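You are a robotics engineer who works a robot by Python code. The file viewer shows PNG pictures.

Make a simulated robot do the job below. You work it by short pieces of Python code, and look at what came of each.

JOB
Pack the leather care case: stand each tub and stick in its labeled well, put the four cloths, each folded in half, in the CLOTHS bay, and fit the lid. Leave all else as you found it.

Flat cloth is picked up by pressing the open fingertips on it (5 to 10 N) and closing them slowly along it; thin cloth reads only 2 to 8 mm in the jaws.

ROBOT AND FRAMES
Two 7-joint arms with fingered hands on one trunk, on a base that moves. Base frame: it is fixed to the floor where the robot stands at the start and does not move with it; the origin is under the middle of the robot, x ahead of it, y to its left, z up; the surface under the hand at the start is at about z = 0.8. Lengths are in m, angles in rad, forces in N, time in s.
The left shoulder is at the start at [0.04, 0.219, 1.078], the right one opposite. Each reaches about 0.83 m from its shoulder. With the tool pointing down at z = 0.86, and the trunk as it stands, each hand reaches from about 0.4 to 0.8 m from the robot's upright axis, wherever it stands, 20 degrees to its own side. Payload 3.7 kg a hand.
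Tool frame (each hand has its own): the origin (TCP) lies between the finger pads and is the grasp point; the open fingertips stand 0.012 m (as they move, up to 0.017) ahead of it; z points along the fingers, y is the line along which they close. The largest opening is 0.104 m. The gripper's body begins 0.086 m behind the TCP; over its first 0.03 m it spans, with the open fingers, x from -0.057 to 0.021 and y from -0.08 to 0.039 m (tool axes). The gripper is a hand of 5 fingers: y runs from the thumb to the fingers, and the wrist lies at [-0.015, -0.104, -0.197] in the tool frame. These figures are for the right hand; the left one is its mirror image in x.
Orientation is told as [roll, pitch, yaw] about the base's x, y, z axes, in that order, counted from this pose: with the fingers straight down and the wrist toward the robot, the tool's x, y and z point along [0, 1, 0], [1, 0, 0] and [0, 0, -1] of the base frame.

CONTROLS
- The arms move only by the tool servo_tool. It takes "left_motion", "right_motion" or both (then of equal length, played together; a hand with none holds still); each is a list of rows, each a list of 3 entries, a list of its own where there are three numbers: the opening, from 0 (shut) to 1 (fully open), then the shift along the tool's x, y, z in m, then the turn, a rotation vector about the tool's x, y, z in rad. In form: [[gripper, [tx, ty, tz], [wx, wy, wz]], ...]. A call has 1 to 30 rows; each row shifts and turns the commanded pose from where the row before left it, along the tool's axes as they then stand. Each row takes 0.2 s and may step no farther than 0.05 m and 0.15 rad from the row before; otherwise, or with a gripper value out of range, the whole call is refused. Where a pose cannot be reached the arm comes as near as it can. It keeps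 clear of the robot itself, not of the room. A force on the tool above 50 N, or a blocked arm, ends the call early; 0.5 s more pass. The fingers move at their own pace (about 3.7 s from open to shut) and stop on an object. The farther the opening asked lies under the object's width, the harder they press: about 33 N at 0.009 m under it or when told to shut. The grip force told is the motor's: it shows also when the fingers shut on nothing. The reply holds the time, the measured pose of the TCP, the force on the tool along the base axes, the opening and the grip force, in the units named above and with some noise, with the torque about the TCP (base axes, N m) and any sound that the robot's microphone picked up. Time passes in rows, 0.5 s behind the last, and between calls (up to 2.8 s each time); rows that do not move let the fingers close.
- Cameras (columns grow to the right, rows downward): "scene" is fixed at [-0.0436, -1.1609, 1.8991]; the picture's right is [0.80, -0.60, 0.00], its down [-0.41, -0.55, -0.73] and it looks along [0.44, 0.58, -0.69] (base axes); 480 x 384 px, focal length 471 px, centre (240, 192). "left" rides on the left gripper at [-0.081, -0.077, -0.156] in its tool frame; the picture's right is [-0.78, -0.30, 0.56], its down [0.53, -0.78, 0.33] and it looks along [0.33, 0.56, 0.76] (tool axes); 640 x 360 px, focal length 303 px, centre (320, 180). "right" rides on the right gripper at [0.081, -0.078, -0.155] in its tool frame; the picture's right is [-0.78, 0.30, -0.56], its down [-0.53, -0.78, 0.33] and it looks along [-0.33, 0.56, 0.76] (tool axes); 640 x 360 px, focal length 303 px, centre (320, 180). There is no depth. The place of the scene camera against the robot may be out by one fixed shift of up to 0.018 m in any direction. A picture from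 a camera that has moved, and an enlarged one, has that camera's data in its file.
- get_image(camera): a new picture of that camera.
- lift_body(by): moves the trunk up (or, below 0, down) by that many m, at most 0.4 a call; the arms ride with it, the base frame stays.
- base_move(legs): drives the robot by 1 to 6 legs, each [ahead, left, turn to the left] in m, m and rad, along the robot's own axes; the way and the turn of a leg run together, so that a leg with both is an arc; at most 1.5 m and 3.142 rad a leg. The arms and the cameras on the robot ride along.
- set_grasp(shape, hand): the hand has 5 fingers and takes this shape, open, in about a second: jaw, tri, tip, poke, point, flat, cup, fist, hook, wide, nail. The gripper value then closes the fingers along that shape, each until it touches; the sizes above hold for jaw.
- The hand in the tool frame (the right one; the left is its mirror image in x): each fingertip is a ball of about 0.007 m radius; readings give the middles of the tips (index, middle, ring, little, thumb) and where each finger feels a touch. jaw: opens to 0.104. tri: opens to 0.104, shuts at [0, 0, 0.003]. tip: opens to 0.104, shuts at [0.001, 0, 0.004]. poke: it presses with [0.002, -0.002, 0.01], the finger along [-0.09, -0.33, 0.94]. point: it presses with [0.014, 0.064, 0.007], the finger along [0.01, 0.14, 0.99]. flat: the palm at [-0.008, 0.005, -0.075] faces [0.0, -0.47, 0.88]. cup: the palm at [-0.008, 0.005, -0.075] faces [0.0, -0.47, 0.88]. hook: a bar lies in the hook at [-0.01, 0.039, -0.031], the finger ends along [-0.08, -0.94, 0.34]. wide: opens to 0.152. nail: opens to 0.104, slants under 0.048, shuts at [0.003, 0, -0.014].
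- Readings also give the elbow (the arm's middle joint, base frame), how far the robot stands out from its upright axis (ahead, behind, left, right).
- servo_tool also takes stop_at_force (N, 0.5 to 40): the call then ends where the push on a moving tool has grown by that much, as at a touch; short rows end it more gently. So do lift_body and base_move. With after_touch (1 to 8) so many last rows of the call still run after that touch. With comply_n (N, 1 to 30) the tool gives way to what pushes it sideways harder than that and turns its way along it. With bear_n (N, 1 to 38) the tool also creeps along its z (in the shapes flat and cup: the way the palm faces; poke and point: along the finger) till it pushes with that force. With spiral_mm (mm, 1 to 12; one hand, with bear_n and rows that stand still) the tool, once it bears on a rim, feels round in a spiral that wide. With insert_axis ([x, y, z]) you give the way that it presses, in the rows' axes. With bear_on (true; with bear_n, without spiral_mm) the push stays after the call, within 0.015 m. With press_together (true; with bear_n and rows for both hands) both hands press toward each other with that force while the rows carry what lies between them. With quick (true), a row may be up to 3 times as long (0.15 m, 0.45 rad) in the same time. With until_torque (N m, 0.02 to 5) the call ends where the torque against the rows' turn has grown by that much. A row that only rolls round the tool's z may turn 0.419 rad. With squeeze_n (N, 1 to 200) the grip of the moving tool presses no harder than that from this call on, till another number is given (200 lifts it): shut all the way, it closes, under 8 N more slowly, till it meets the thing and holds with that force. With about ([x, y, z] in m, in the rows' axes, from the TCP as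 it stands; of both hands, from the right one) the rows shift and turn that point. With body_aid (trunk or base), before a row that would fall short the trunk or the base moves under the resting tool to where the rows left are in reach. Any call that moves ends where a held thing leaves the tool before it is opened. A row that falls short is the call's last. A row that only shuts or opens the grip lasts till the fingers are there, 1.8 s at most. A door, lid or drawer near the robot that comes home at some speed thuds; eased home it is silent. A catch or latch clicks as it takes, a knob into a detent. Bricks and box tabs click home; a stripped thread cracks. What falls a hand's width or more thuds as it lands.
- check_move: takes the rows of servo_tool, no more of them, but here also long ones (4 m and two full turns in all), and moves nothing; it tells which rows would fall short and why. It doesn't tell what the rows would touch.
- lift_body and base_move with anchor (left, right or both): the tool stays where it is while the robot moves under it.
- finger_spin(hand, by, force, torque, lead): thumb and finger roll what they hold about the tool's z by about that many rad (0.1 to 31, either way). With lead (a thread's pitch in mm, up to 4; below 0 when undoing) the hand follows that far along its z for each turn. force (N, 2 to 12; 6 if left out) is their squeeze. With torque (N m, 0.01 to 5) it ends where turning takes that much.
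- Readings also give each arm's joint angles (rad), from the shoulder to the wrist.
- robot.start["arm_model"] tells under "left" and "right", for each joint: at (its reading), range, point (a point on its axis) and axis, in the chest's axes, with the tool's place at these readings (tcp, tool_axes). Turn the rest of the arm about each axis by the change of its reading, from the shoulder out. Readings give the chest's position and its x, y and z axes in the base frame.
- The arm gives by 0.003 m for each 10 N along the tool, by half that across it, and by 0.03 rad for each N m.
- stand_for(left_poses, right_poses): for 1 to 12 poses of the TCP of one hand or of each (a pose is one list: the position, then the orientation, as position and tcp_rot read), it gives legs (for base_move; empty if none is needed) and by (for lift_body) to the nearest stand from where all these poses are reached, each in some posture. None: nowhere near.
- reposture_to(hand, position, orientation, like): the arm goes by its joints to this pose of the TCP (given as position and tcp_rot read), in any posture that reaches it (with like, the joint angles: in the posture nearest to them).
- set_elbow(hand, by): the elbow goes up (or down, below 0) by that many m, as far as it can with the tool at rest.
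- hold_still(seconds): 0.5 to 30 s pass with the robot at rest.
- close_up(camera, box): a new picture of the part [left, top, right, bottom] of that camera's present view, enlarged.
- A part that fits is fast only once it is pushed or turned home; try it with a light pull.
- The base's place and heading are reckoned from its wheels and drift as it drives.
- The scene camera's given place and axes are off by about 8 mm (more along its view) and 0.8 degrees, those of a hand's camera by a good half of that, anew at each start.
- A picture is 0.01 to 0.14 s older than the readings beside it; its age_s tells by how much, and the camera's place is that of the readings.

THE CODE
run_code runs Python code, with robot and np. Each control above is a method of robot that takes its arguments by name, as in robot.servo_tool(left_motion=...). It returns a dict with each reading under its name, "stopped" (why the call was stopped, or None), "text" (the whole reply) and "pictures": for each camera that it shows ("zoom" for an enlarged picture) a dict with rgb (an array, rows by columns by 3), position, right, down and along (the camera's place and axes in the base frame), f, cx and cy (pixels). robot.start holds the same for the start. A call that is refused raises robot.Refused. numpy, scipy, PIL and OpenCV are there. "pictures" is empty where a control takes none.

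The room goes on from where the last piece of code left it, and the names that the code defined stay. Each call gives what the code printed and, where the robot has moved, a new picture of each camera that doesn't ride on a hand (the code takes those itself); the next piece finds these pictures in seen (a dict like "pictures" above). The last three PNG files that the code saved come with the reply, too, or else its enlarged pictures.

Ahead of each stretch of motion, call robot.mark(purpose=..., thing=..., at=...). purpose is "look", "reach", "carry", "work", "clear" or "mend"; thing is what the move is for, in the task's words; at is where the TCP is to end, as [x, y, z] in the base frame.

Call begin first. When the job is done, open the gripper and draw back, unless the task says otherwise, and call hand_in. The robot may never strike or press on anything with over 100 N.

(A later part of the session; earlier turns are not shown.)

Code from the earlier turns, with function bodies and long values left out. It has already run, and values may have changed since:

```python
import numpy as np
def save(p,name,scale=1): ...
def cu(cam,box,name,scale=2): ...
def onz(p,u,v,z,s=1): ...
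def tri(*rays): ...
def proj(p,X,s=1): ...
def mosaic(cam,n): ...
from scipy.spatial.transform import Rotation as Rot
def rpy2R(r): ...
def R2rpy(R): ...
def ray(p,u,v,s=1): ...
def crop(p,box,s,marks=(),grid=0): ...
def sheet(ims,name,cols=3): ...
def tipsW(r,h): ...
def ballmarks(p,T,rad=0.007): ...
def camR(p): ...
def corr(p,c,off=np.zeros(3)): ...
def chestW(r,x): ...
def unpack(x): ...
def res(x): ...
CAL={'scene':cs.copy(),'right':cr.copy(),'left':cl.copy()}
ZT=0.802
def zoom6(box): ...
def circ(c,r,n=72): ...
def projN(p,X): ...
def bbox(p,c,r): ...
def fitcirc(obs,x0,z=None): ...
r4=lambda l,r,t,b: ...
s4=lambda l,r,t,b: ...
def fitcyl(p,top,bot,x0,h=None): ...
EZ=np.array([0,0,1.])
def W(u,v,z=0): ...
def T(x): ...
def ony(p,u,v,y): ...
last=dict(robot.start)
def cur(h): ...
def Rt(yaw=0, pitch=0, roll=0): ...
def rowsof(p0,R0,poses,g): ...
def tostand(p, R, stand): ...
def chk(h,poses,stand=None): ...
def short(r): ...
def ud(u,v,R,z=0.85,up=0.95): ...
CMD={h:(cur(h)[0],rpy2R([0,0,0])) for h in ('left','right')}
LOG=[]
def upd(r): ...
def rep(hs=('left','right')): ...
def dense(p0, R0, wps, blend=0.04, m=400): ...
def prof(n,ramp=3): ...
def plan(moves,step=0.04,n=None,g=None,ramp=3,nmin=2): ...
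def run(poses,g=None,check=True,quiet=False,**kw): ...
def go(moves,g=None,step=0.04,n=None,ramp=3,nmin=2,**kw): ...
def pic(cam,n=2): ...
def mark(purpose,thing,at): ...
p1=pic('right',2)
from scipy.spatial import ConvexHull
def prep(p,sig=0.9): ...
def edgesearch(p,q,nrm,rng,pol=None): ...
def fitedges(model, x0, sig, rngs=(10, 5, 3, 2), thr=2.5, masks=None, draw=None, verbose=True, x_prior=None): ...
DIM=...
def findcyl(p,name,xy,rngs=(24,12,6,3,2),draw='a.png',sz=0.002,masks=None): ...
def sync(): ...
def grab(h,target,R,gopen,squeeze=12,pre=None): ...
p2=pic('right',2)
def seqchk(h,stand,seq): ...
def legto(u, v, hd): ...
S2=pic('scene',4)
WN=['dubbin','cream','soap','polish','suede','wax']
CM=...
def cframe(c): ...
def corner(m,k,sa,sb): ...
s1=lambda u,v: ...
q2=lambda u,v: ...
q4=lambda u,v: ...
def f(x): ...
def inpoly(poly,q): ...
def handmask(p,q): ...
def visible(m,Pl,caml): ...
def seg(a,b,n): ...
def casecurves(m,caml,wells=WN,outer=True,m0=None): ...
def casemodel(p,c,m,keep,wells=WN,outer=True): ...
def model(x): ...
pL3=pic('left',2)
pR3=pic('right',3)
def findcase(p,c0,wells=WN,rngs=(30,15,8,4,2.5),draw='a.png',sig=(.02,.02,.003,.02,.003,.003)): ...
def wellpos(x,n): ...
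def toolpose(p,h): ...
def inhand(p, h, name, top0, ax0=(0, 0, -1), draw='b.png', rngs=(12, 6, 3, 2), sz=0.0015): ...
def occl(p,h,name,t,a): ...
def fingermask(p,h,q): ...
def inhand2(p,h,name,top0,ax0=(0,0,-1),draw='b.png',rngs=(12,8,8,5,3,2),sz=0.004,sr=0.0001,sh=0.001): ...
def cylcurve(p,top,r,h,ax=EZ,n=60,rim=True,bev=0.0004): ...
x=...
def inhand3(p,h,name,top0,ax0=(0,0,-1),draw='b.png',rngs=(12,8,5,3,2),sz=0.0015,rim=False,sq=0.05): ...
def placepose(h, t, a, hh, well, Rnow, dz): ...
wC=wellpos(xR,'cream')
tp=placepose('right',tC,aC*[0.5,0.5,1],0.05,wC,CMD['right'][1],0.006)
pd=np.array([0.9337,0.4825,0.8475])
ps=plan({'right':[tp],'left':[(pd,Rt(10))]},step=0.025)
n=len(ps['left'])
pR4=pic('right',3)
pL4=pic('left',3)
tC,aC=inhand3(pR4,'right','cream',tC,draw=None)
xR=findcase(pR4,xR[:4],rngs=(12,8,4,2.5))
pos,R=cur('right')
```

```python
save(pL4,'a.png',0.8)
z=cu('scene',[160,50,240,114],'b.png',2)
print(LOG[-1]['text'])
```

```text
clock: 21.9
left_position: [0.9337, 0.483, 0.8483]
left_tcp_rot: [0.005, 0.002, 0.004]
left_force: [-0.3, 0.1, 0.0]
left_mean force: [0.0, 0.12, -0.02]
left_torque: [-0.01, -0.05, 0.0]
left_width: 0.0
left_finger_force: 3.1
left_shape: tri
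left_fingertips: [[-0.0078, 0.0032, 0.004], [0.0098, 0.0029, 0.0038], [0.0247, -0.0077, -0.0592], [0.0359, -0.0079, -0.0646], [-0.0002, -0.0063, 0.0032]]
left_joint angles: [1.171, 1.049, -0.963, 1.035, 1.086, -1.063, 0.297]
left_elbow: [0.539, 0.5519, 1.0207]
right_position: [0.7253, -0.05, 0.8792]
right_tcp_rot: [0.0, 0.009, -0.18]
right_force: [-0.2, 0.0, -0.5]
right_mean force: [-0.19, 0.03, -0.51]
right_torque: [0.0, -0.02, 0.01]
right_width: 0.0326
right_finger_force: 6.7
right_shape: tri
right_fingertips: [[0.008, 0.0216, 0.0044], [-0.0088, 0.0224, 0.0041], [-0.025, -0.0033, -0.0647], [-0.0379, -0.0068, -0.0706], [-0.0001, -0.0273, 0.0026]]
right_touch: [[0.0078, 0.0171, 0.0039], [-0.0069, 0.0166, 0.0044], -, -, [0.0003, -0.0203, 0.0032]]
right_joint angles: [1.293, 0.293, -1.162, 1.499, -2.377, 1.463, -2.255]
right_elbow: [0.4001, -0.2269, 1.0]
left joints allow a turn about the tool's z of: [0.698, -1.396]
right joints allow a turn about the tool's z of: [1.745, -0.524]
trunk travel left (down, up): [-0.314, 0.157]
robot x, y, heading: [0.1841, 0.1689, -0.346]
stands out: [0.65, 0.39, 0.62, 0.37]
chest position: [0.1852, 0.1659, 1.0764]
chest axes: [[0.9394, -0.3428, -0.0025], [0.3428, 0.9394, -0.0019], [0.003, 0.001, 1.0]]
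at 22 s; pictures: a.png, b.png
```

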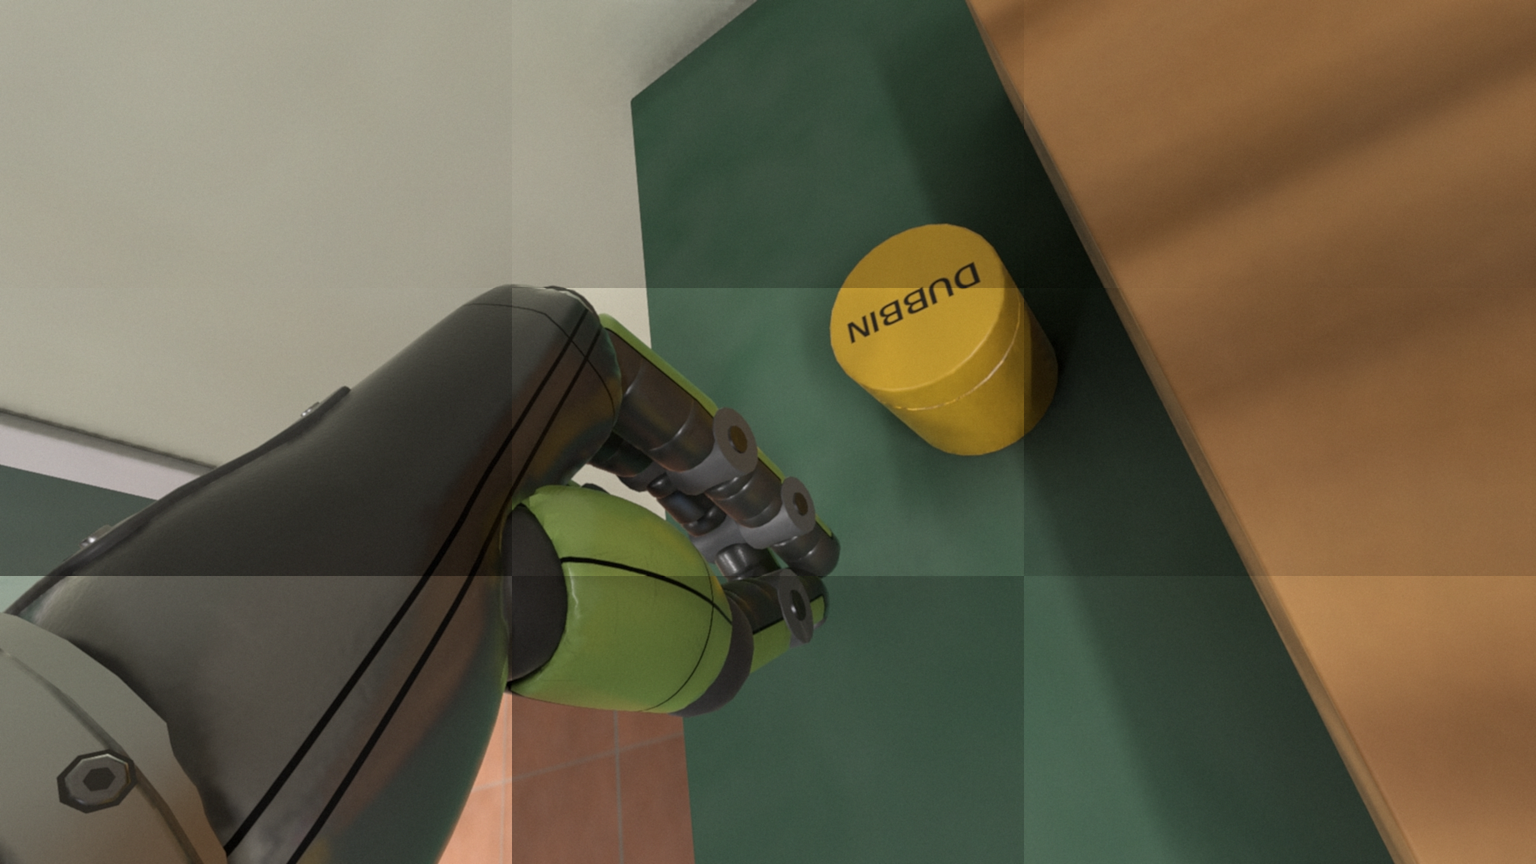

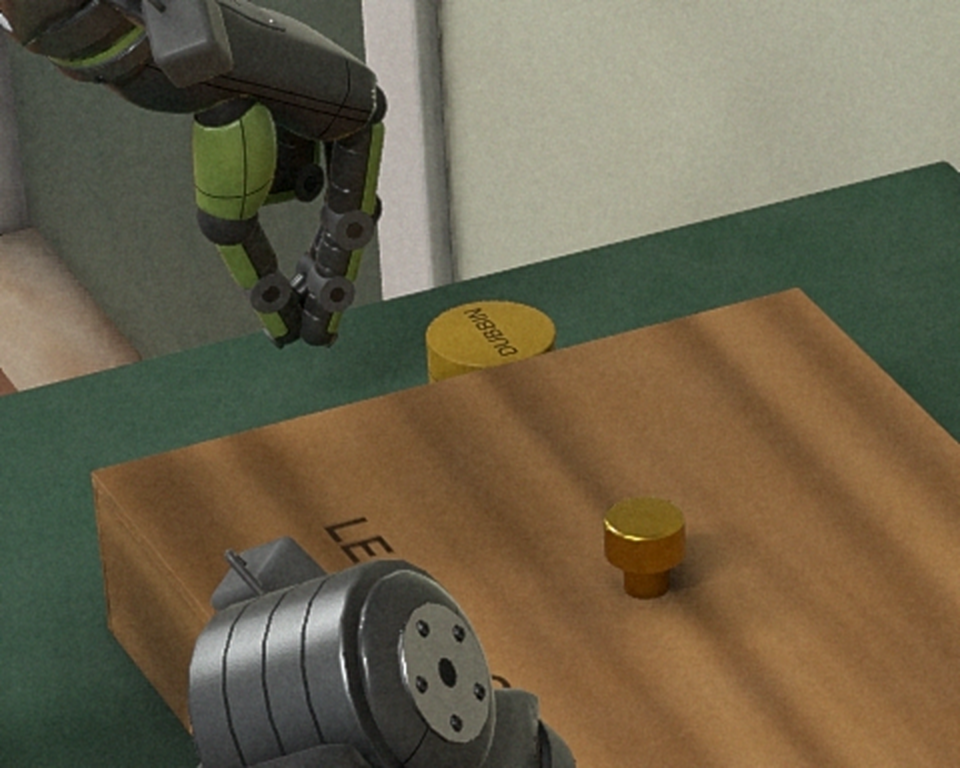

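```python
zS=corr(z,CAL['scene'])
x=fitedges(lambda x:[(pL4,*cylcurve(pL4,np.array([x[0],x[1],x[4]+x[2]]),x[3],x[2],n=100))],[*onz(pL4,914/0.8,305/0.8,0.853)[:2],0.05,0.0237,0.803],[.02,.02,.005,.0002,.01],(24,12,6,3,2),draw='a.png')
print('scene top at .852',onz(zS,491,336,0.852,2),'tri',tri(ray(zS,491,336,2),ray(pL4,*proj(pL4,[x[0],x[1],x[4]+x[2]]))))
def scenecyl(p,name,xy,z0=ZT):
    r,h=DIM[name]
    def m(x):
        Pn,Tn=cylcurve(p,np.array([x[0],x[1],z0+h]),x[2],h,n=60); k=np.r_[0:30,90:110]; return [(p,Pn[k],Tn[k])]
    return fitedges(m,[xy[0],xy[1],r],[.02,.02,.002],(6,3,2))
scenecyl(zS,'dubbin',onz(zS,491,336,0.852,2)); scenecyl(S2,'dubbin',[0.9286,0.4832])
TLn=tipsW(last,'left')
crop(zS,(60,40,300,220),5,ballmarks(zS,TLn)+ballmarks(zS,TLn-[0.004,0.001,0]),20).save('b.png')
crop(pL4,(760,480,1120,900),3,ballmarks(pL4,TLn),20).save('c.png')
print('tab corner',onz(pL4,632/0.8,100/0.8,ZT),onz(pL3,603,167,ZT),tri(ray(pL4,632/0.8,100/0.8),ray(pL3,603,167)))
```

```text
fit n 153 inl 151 med 0.28 x [0.9791 0.422  0.0502 0.0237 0.8024] sd [0.001  0.0002 0.0006 0.0002 0.0018]
scene top at .852 [0.9729 0.4217 0.852 ] tri (array([0.9754, 0.422 , 0.8532]), [0.0026179800556861976, 0.002617980055685993])
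fit n 49 inl 40 med 0.25 x [0.974  0.4235 0.024 ] sd [0.0005 0.0005 0.0004]
fit n 50 inl 47 med 0.2 x [0.9278 0.4828 0.0244] sd [0.0007 0.0007 0.0005]
tab corner [1.2466 0.5009 0.802 ] [1.2498 0.5025 0.802 ] (array([1.2572, 0.504 , 0.7964]), [0.00037227362660361297, 0.00037227362660343494])
at 22 s; pictures: a.png, b.png, c.png
```

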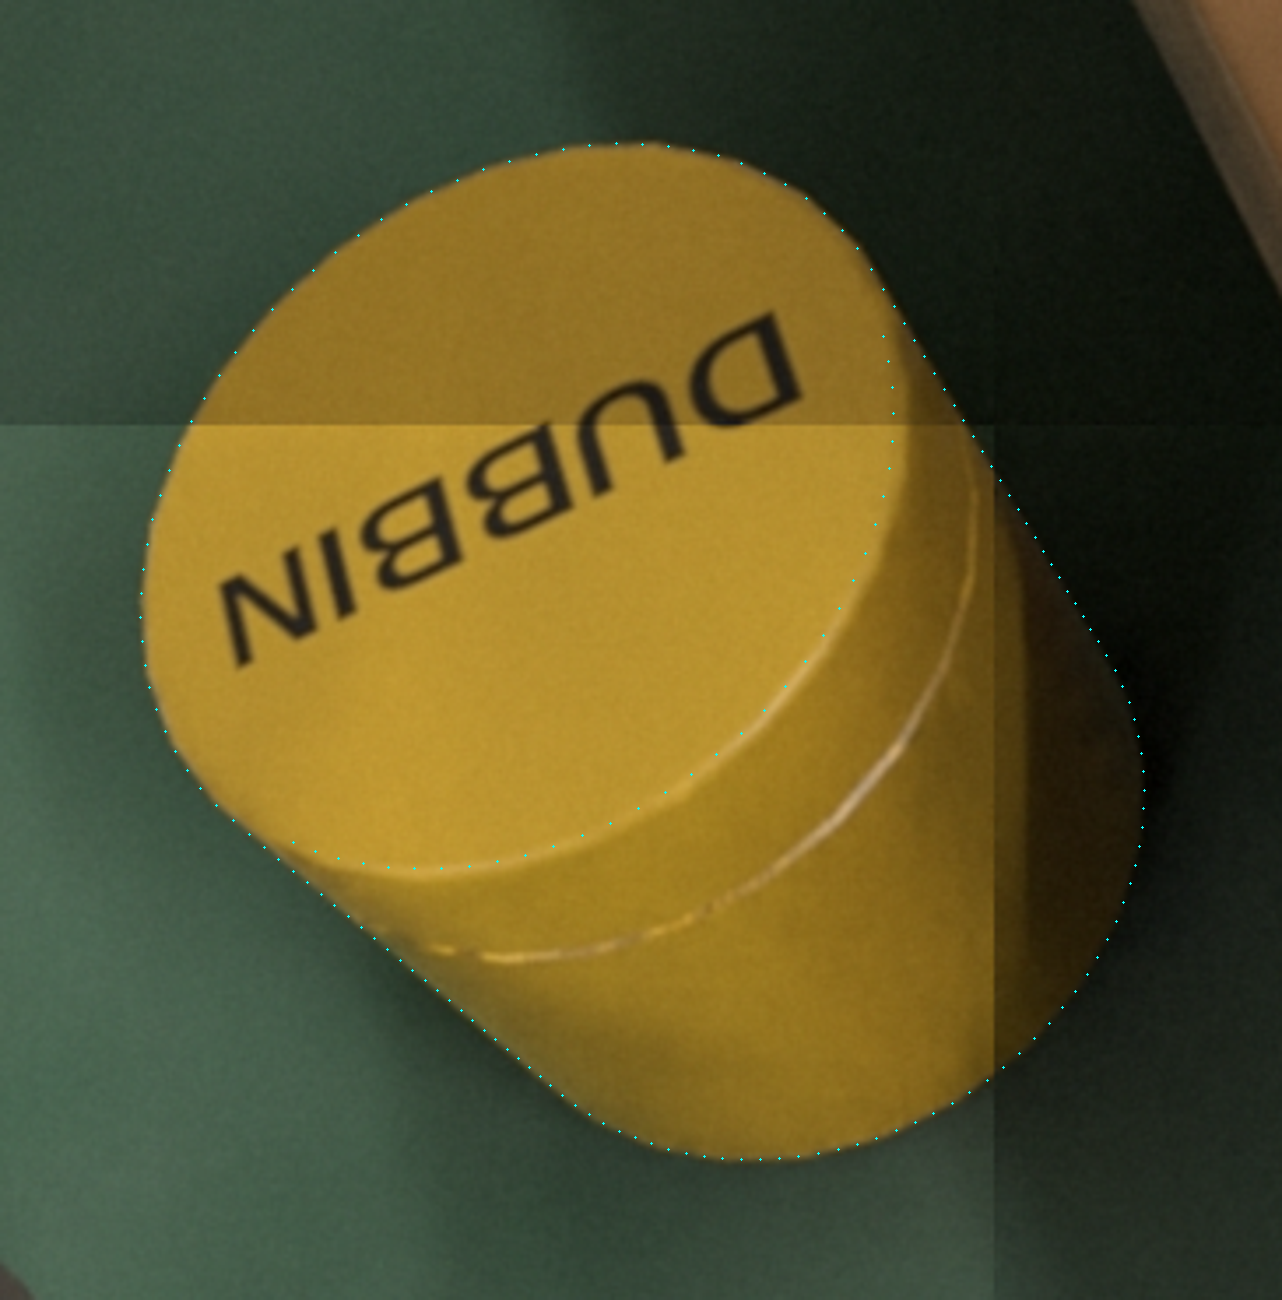

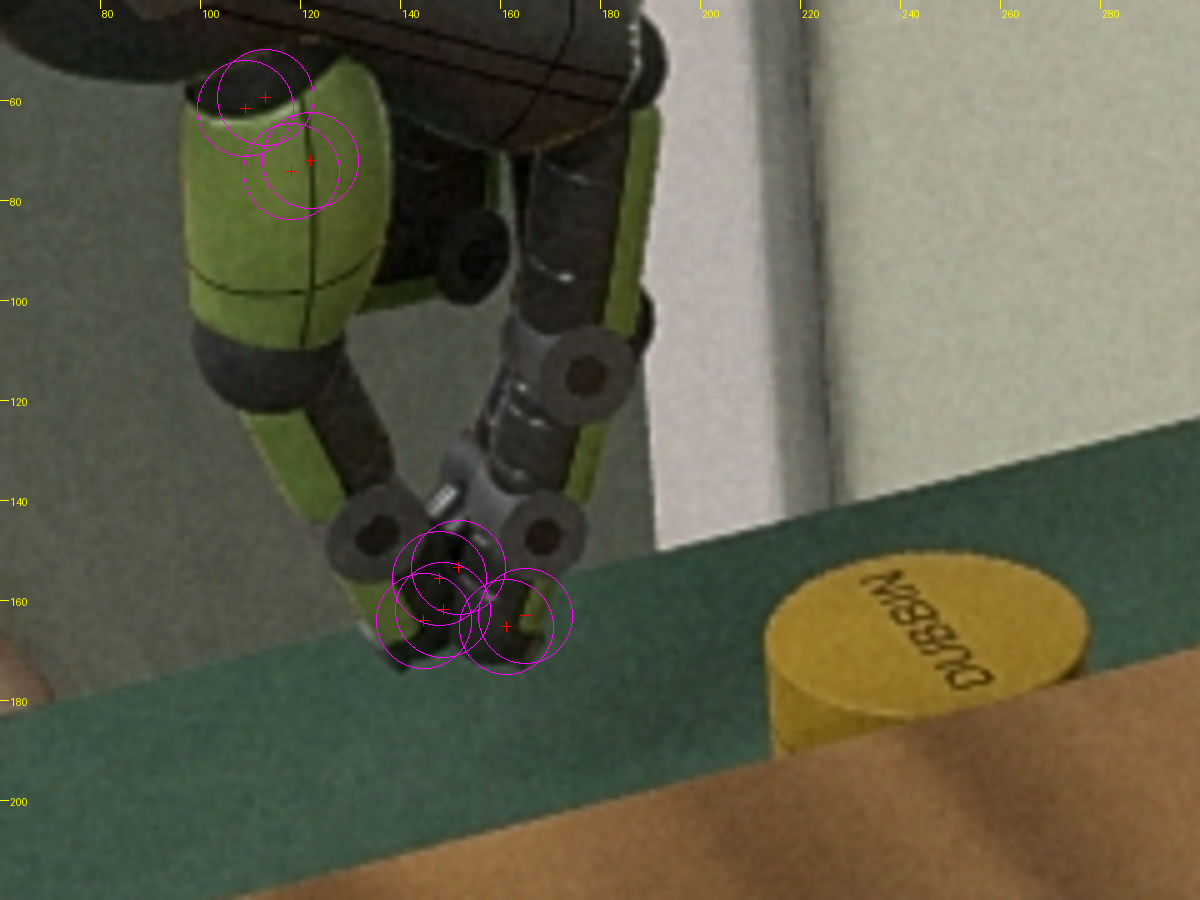

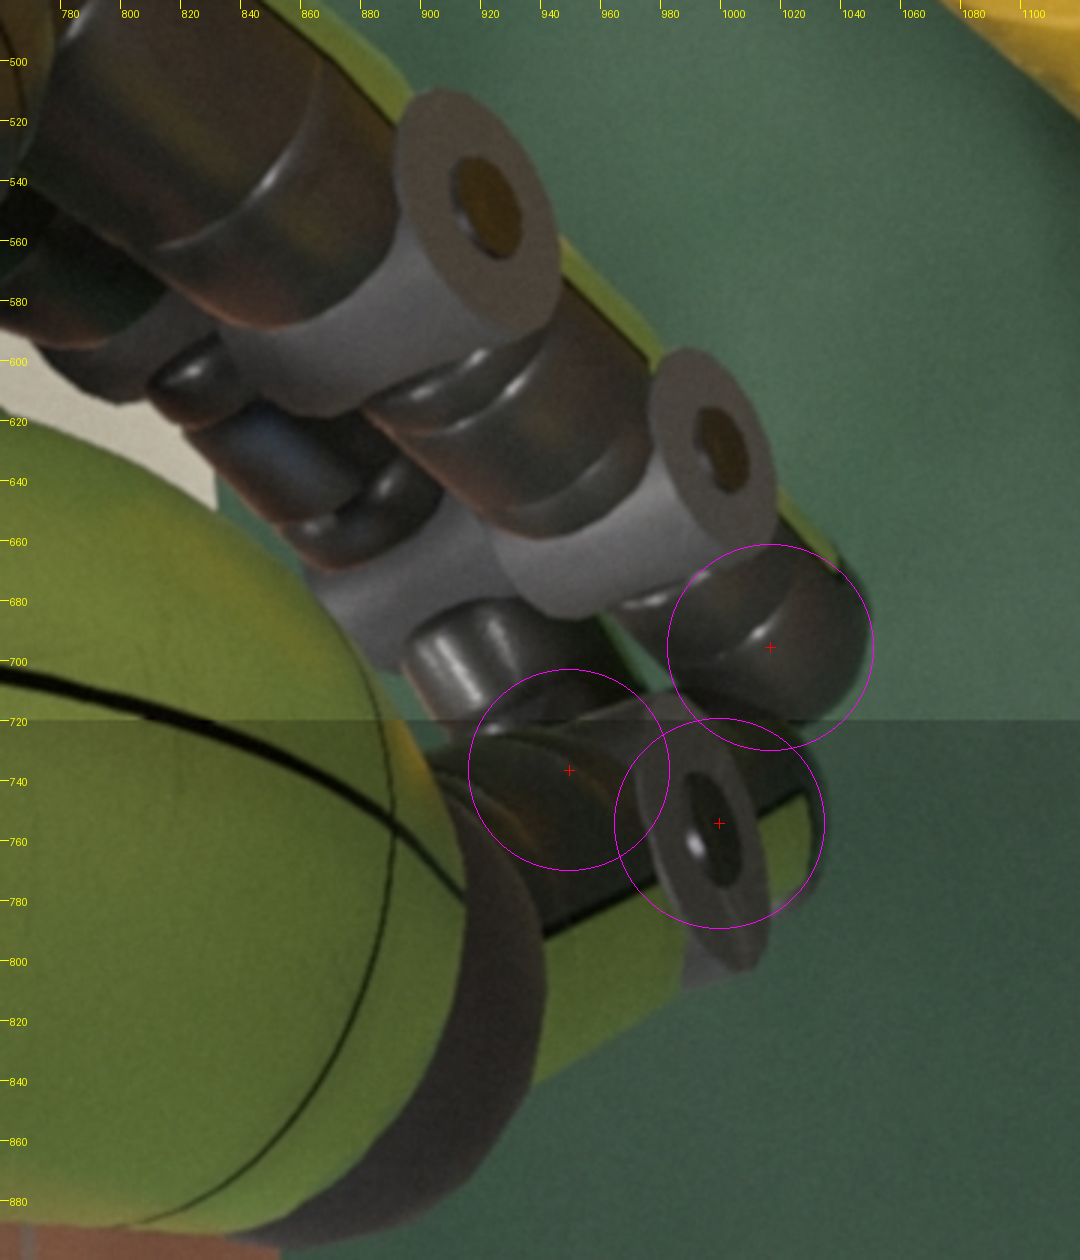

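```python
def floorfit(p,xc,n):
    c=wellpos(xc,n); d=c-p['position']; a0=np.arctan2(d[1],d[0]); A=a0+np.linspace(-1,1,30)
    return fitedges(lambda x:[(p,c+np.c_[CM['r'+n]*np.cos(A),CM['r'+n]*np.sin(A),0*A-x[0]],np.c_[-np.sin(A),np.cos(A),0*A])],[0.02],[0.005],(10,5,2))
dep=floorfit(pR4,xR,'dubbin')[0]
def insert(h,target,R,f=4,stepz=0.005):
    sync(); p0,R0_=CMD[h]; n=max(2,int(np.ceil((p0[2]-target[2])/stepz))); ps=[]
    for i in range(1,n+1):
        p=np.array(target,float); p[2]=p0[2]+(target[2]-p0[2])*i/n; ps.append((p,R))
    return run({h:ps},stop_at_force=f)
mark('carry','CREAM tub',[0.725,-0.05,0.858])
pos,R=cur('right'); w=wellpos(xR,'cream'); b=pos+R@(tC-aC*0.05)
tg=pos+(w-b); tg[2]=0.857; print(tg)
r=insert('right',tg,R)
p=pic('right',2); save(p,'a.png'); print(last['right_touch'])
```

```text
fit n 29 inl 27 med 0.36 x [0.0214] sd [0.0003]
[ 0.725  -0.0497  0.857 ]
right T [0.7226 0.0751 0.8566] err [-0.2  0.7 -0.4] [0. 0. 0.] F [0.2, -0.1, -0.3] w 0.0326 ff 7.5 elb [ 0.4291 -0.1563  0.989 ] q [1.258, 0.298, -1.187, 1.499, -2.403, 1.424, -2.239]
t 23.3 stopped None base [0.1841, 0.1689, -0.346] chest z 1.0764
[[0.007, 0.0166, 0.0037], [-0.0071, 0.0169, 0.0041], None, None, [-0.0003, -0.0218, 0.0029]]
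at 23 s; pictures: scene, a.png
```

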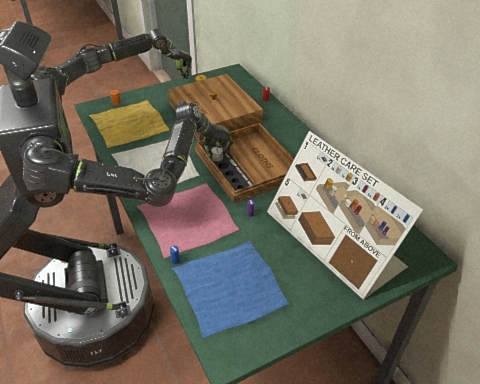

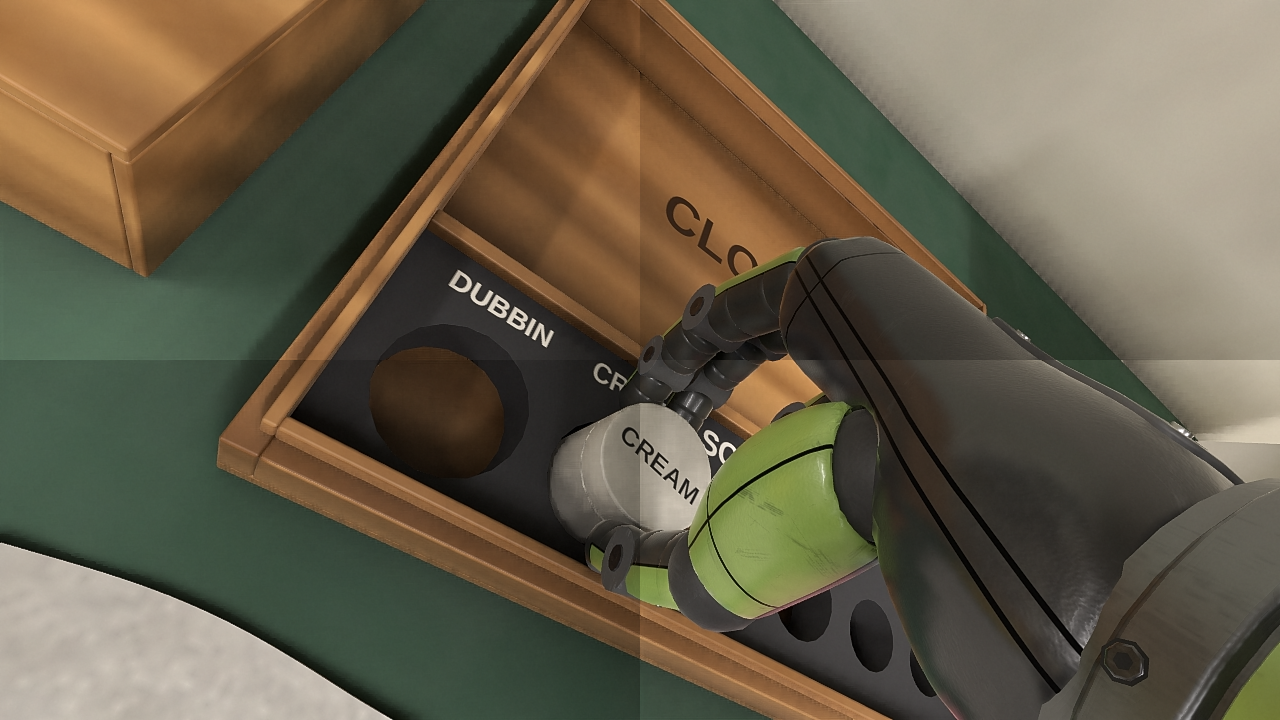

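```python
sync()
pd=np.array([0.9791,0.422,0.8465]); psu=np.array([0.3611+0.003,-0.3446+0.002,0.85])
mark('mend','DUBBIN tub',pd)
pr0,Rr0=CMD['right']; pl0,Rl0=CMD['left']
ps=plan({'right':[(pr0+[0,0,0.075],Rr0,0.04),(psu+[0,0,0.06],Rt(-30))]},step=0.045)['right']
ps=[(pr0,Rr0)]*3+ps
pl_=plan({'left':[(pl0+[0,0,0.05],Rl0,0.03),(pd+[0,0,0.05],Rt(0))]},n=len(ps))['left']
r=run({'right':ps,'left':pl_},{'right':0.5,'left':0.7}); print(len(ps))
pL5=pic('left',2); pR5=pic('right',2)
xd=findcyl(pL5,'dubbin',pd,draw='a.png'); xs=findcyl(pR5,'suede',psu,draw='b.png')
z=cu('scene',[190,125,250,173],'c.png',2)
```

```text
right T [ 0.4175 -0.2766  0.9097] err [ 0.2 -1.  -0.3] [-0.002  0.001  0.004] F [-0.3, -0.1, 0.2] w 0.0527 ff 0.1 elb [ 0.0381 -0.3204  1.135 ] q [0.951, 1.883, -0.939, 2.368, -1.974, 1.086, -2.098]
left T [0.8927 0.5822 0.8965] err [-0.3 -0.2 -0. ] [-0.007 -0.001 -0.002] F [0.1, -0.2, 0.3] w 0.0731 ff 0.1 elb [0.4986 0.568  1.047 ] q [1.393, 0.778, -0.929, 0.646, 1.112, -1.117, -0.049]
t 28.0 stopped None base [0.1841, 0.1689, -0.348] chest z 1.0771
18
fit n 90 inl 89 med 0.2 x [0.98   0.422  0.8041] sd [0.0002 0.0002 0.0006]
fit n 105 inl 102 med 0.16 x [ 0.3611 -0.344   0.8017] sd [0.0001 0.0004 0.0009]
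at 28 s; pictures: scene, a.png, b.png, c.png
```

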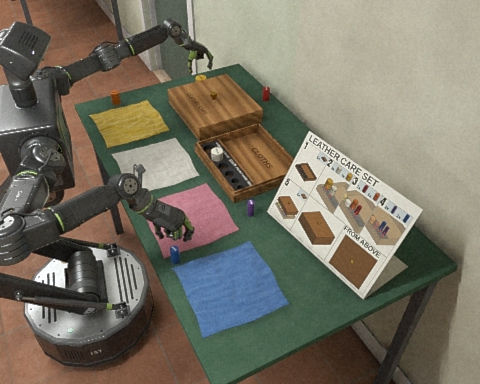

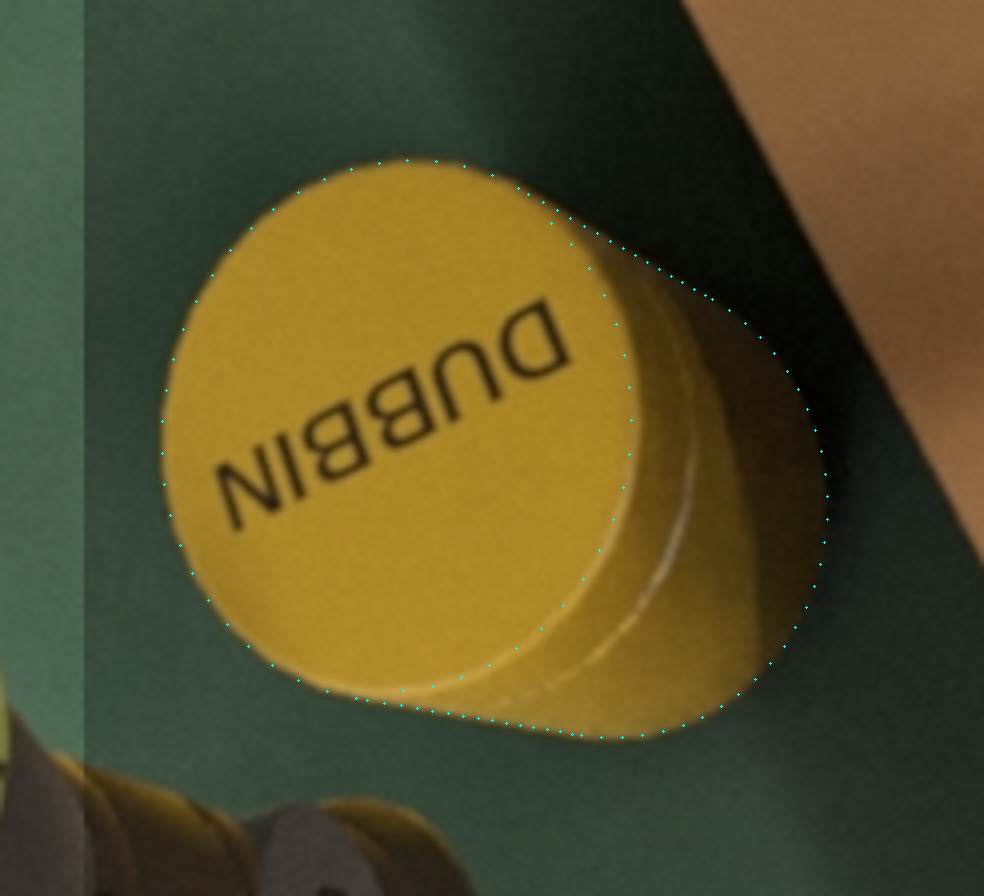

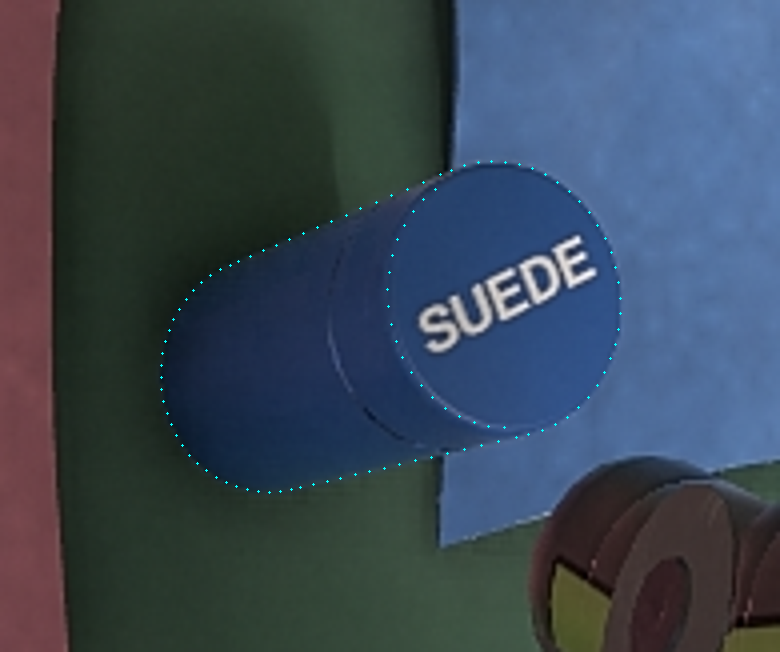

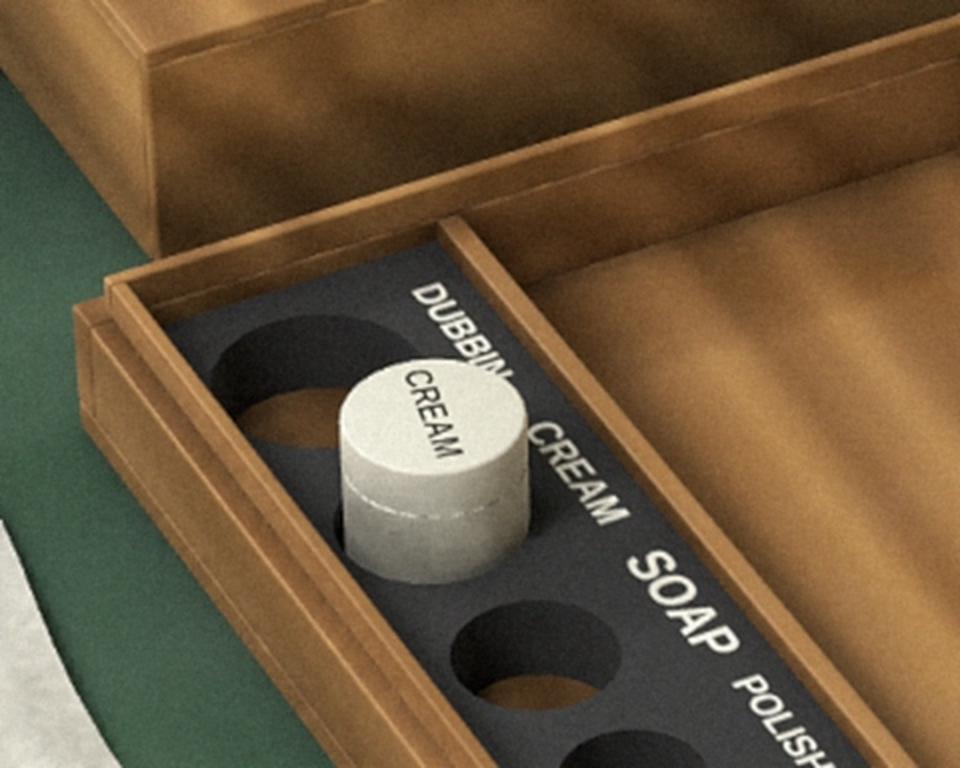

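```python
sync()
pd=np.array([0.9797,0.422,0.8455]); psu=np.array([0.3611,-0.344,0.8505])
mark('reach','DUBBIN tub',pd)
r=go({'left':[(pd,Rt(0))],'right':[(psu,Rt(-30))]},g={'left':0.64,'right':0.42},step=0.022)
pL6=pic('left',2); pR6=pic('right',2)
xd=findcyl(pL6,'dubbin',pd,draw='a.png',masks=lambda p,q,k:fingermask(p,'left',q),rngs=(12,6,3,2)); xs=findcyl(pR6,'suede',psu,draw='b.png',masks=lambda p,q,k:fingermask(p,'right',q),rngs=(12,6,3,2))
print(last['left_position'],last['right_position'])
if np.linalg.norm(xd[:2]-last['left_position'][:2])<0.003 and np.linalg.norm(xs[:2]-last['right_position'][:2])<0.003:
    sync(); r=run({h:[CMD[h]]*2 for h in ('left','right')},{'left':0,'right':0},squeeze_n=7)
    for h in ('left','right'): print(last[h+'_fingertips'],r.get(h+'_touch'))
    pL7=pic('left',3); pR7=pic('right',3)
    tD,aD=inhand3(pL7,'left','dubbin',[0,-0.001,-0.008],draw='a.png',rngs=(20,12,8,5,3,2))
    tS,aS=inhand3(pR7,'right','suede',[0,-0.001,-0.0075],draw='b.png',rngs=(20,12,8,5,3,2))
```

```text
left T [0.8935 0.5829 0.8448] err [ 0.   0.3 -0.7] [-0.001 -0.006 -0.002] F [0.0, -0.1, -0.2] w 0.0677 ff 0.1 elb [0.4961 0.5666 1.0231] q [1.29, 0.77, -0.911, 0.635, 1.114, -1.019, -0.058]
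right T [ 0.4155 -0.2776  0.8497] err [ 1.1 -0.3 -0.8] [-0.001 -0.001  0.004] F [-0.2, -0.2, 0.4] w 0.0435 ff 0.0 elb [ 0.0479 -0.3243  1.131 ] q [0.867, 1.855, -1.112, 2.37, -2.225, 0.948, -1.951]
t 29.2 stopped None base [0.1841, 0.1689, -0.346] chest z 1.0771
fit n 73 inl 72 med 0.2 x [0.98   0.4215 0.8037] sd [0.0002 0.0002 0.0005]
fit n 94 inl 85 med 0.18 x [ 0.3612 -0.3445  0.8011] sd [0.0001 0.0004 0.0006]
[0.9797, 0.4223, 0.8448] [0.3622, -0.3443, 0.8497]
left T [0.8933 0.5832 0.845 ] err [-0.2  0.3  0.2] [0. 0. 0.] F [0.0, 0.0, -0.3] w 0.0411 ff 7.5 elb [0.4961 0.5666 1.0231] q [1.29, 0.771, -0.911, 0.637, 1.114, -1.019, -0.056]
right T [ 0.4154 -0.2772  0.8499] err [-0.1  0.4  0.2] [0. 0. 0.] F [-0.1, 0.0, 0.2] w 0.0184 ff 6.8 elb [ 0.0479 -0.3243  1.131 ] q [0.867, 1.855, -1.112, 2.372, -2.225, 0.949, -1.951]
t 31.3 stopped None base [0.1841, 0.1689, -0.346] chest z 1.0771
[[-0.0077, 0.0253, 0.0033], [0.0085, 0.0259, 0.0037], [0.0251, -0.0076, -0.0624], [0.0356, -0.0063, -0.0678], [0.0004, -0.0309, 0.0027]] [[-0.0073, 0.0207, 0.0044], [0.0081, 0.0214, 0.0045], None, None, [0.0002, -0.0256, 0.0029]]
[[0.0088, 0.0162, 0.004], [-0.0087, 0.0174, 0.0034], [-0.0249, -0.0074, -0.0615], [-0.0368, -0.008, -0.0681], [-0.0008, -0.0178, 0.0027]] [[0.006, 0.0117, 0.0039], [-0.0071, 0.0117, 0.0033], None, None, [0.0006, -0.0112, 0.003]]
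fit n 97 inl 96 med 0.17 x [-0.0009 -0.0006 -0.0083  0.0002  0.0129  0.0076  0.0096] sd [0.0008 0.0008 0.0012 0.0143 0.009  0.0102 0.012 ]
top [-0.0009 -0.0006 -0.0083] axis [-0.0129  0.0002 -0.9999] bottom [-0.0003 -0.0006  0.0417] oval [0.0076 0.0096]
fit n 122 inl 121 med 0.12 x [-0.001   0.0009 -0.0077  0.0095  0.0158  0.0033 -0.0046] sd [0.0008 0.0008 0.0013 0.0087 0.007  0.0128 0.011 ]
top [-0.001   0.0009 -0.0077] axis [-0.0158  0.0095 -0.9998] bottom [-0.0001  0.0004  0.0482] oval [ 0.0033 -0.0046]
at 31 s; pictures: scene, a.png, b.png
```

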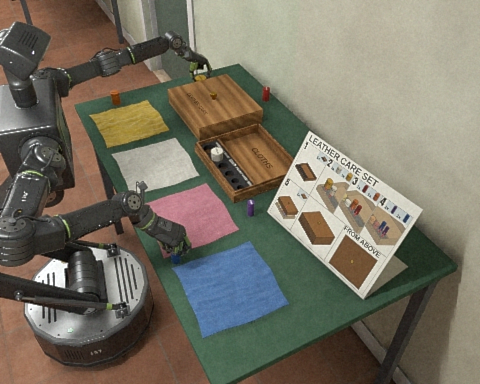

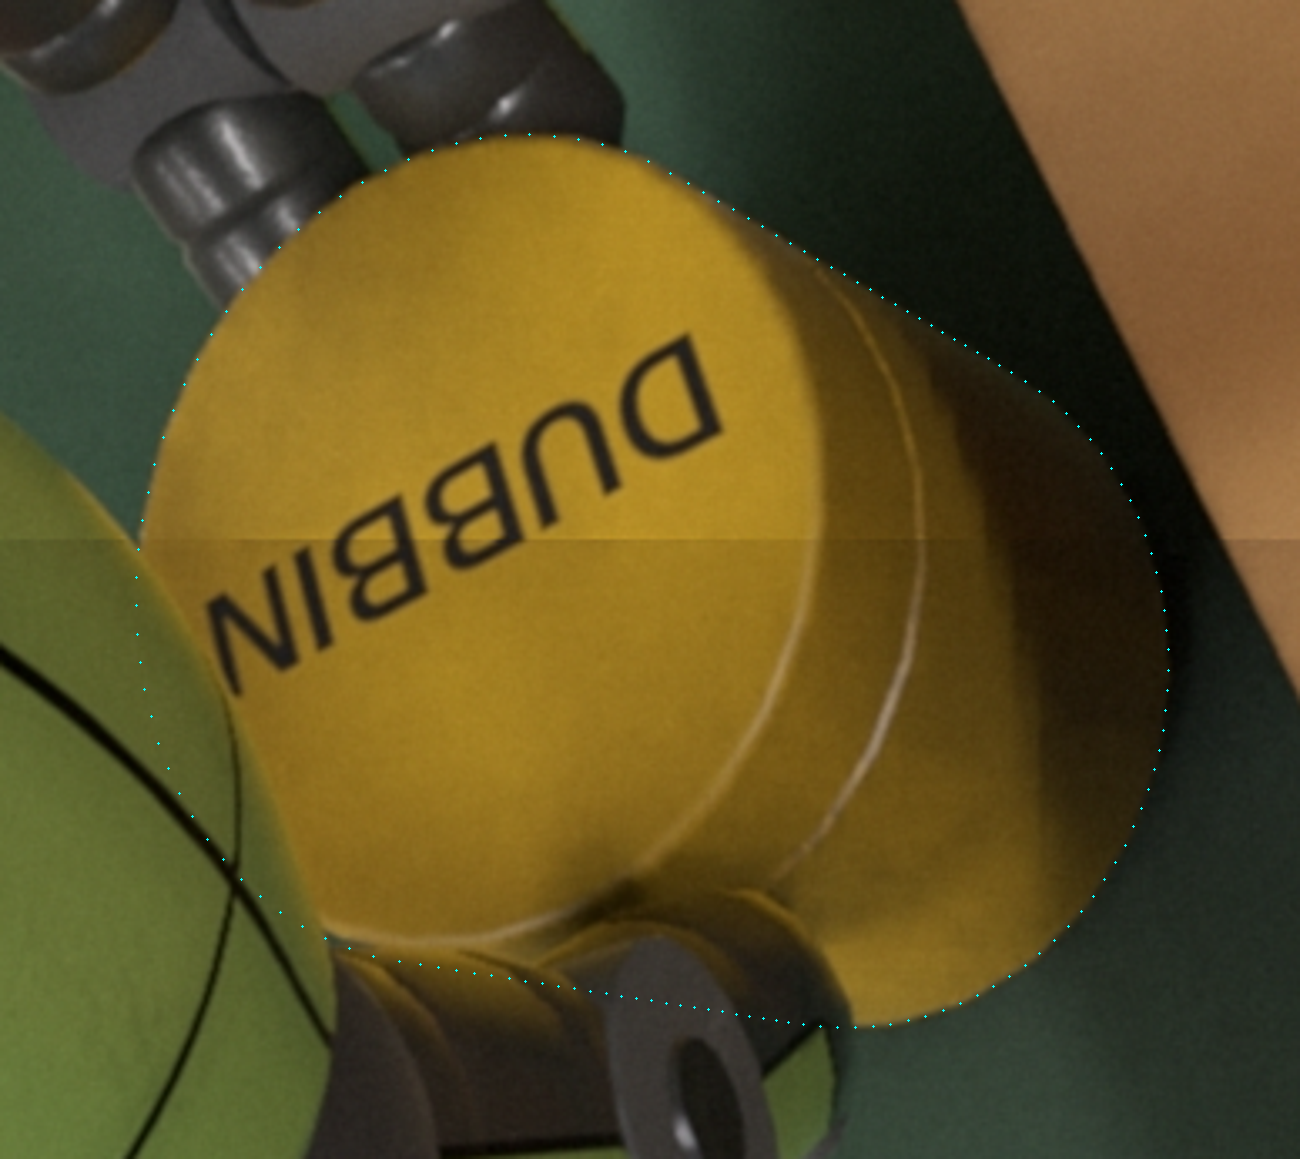

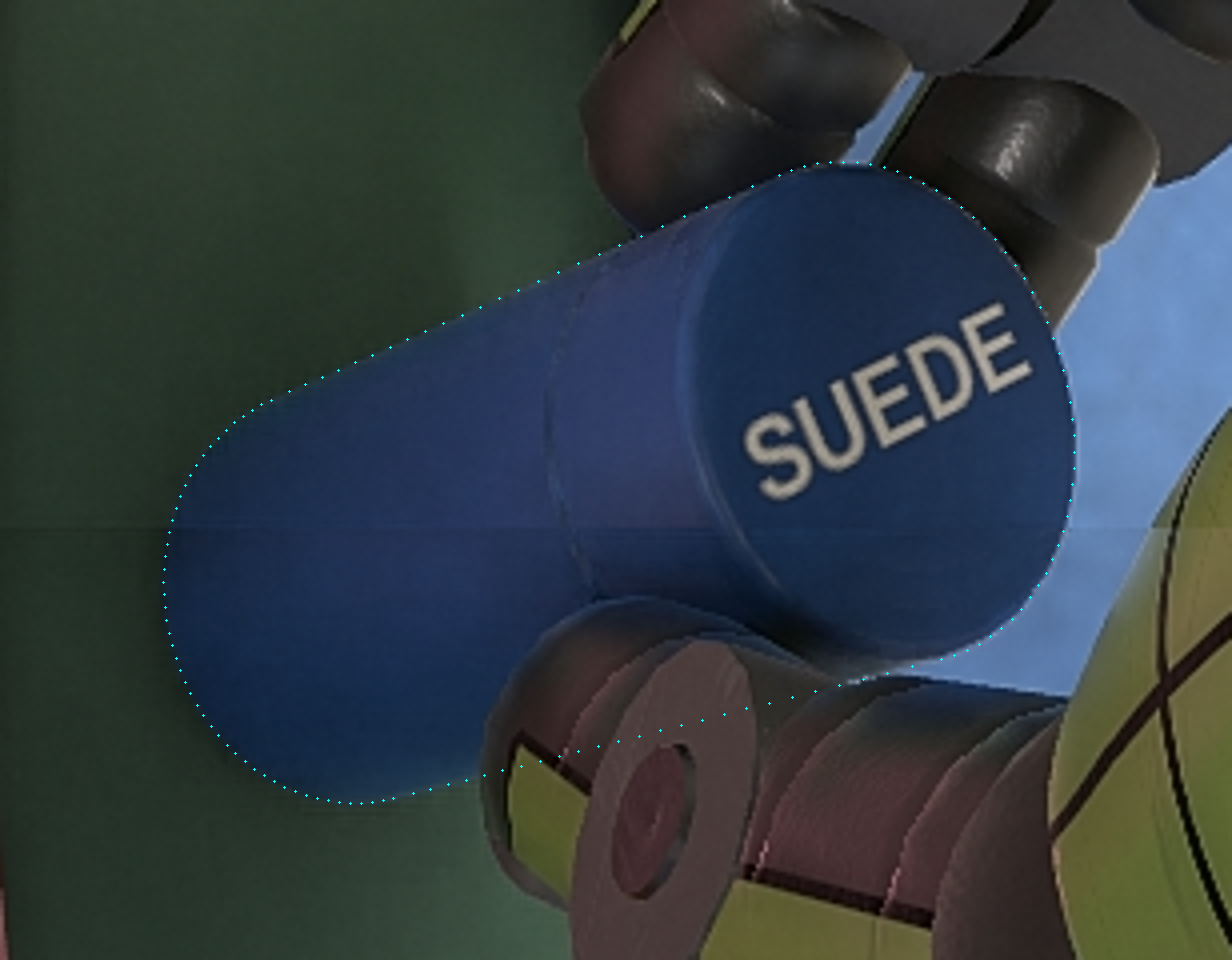

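```python
sync()
wD=wellpos(xR,'dubbin')+[0.001,0,0.002]
mark('carry','DUBBIN tub',wD+[0,0,0.028])
tp=placepose('left',tD,aD*[.5,.5,1],0.05,wD,Rt(-5),0.018)
pl0,Rl0=CMD['left']; pr0,Rr0=CMD['right']
r=go({'left':[(pl0+[0,0,0.115],Rl0,0.05),(np.r_[tp[0][:2],0.96],tp[1],0.05),tp],'right':[(pr0+[0,0,0.06],Rr0,0.04),(W(0.47,-0.27,0.93),Rt(-15))]},step=0.042)
def align(h,name,t,a,c0,placed,rngs=(24,12,8,4,2.5),draw2=None):
    p=pic(h,3); t,a=inhand3(p,h,name,t,a if abs(a[2])<0.99 else (0,0,-1),draw=draw2,sz=0.0008)
    p['occ']=[occl(p,h,name,t,a)]
    for n in placed:
        w=wellpos(c0,n); r_,hh=DIM[n]; Pn,_=cylcurve(p,w+EZ*(hh-0.0214),r_+0.004,hh-0.02); q=projN(p,Pn); p['occ'].append(q[ConvexHull(q).vertices])
    x=findcase(p,np.array(c0[:4]),wells=[n for n in WN if n not in placed],rngs=rngs)
    pos,R=cur(h); w=wellpos(x,name); b=pos+R@(t-a*DIM[name][1]); print('well',w,'bottom',b,'d mm',np.round((w-b)*1000,1),'axis',R@a)
    return p,t,a,x,w,b
pL8,tD,aD,xL,w,b=align('left','dubbin',tD,aD,xR,['cream'],draw2='b.png')
```

```text
left T [0.7265 0.1327 0.8919] err [ 2.1 -0.9  0. ] [0.006 0.004 0.005] F [0.4, 0.0, -0.5] w 0.0411 ff 6.8 elb [0.5408 0.4302 1.018 ] q [1.358, 0.325, -1.229, 1.553, 0.75, -1.602, 1.171]
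right T [ 0.4696 -0.2708  0.9299] err [-0.5 -0.7 -0.1] [ 0.007 -0.006 -0.007] F [-0.3, 0.1, -0.3] w 0.0187 ff 6.9 elb [ 0.0817 -0.3381  1.1041] q [0.93, 1.7, -0.787, 2.192, -1.815, 1.121, -2.443]
t 35.9 stopped None base [0.1841, 0.1689, -0.346] chest z 1.0759
fit n 96 inl 95 med 0.18 x [-0.0014 -0.001  -0.0083 -0.0022  0.0217  0.0069  0.0089] sd [0.0005 0.0006 0.0007 0.0134 0.008  0.0092 0.0105]
top [-0.0014 -0.001  -0.0083] axis [-0.0217 -0.0022 -0.9998] bottom [-0.0004 -0.0009  0.0417] oval [0.0069 0.0089]
fit n 147 inl 138 med 0.27 x [ 0.8068 -0.1249  0.8012 -0.1724  0.0029  0.0001] sd [0.0001 0.0001 0.0002 0.0009 0.0023 0.0011]
well [0.7308 0.0031 0.8304] bottom [0.7373 0.0069 0.8502] d mm [ -6.5  -3.8 -19.8] axis [-0.0022 -0.0198  0.9998]
at 36 s; pictures: scene, b.png, a.png
```

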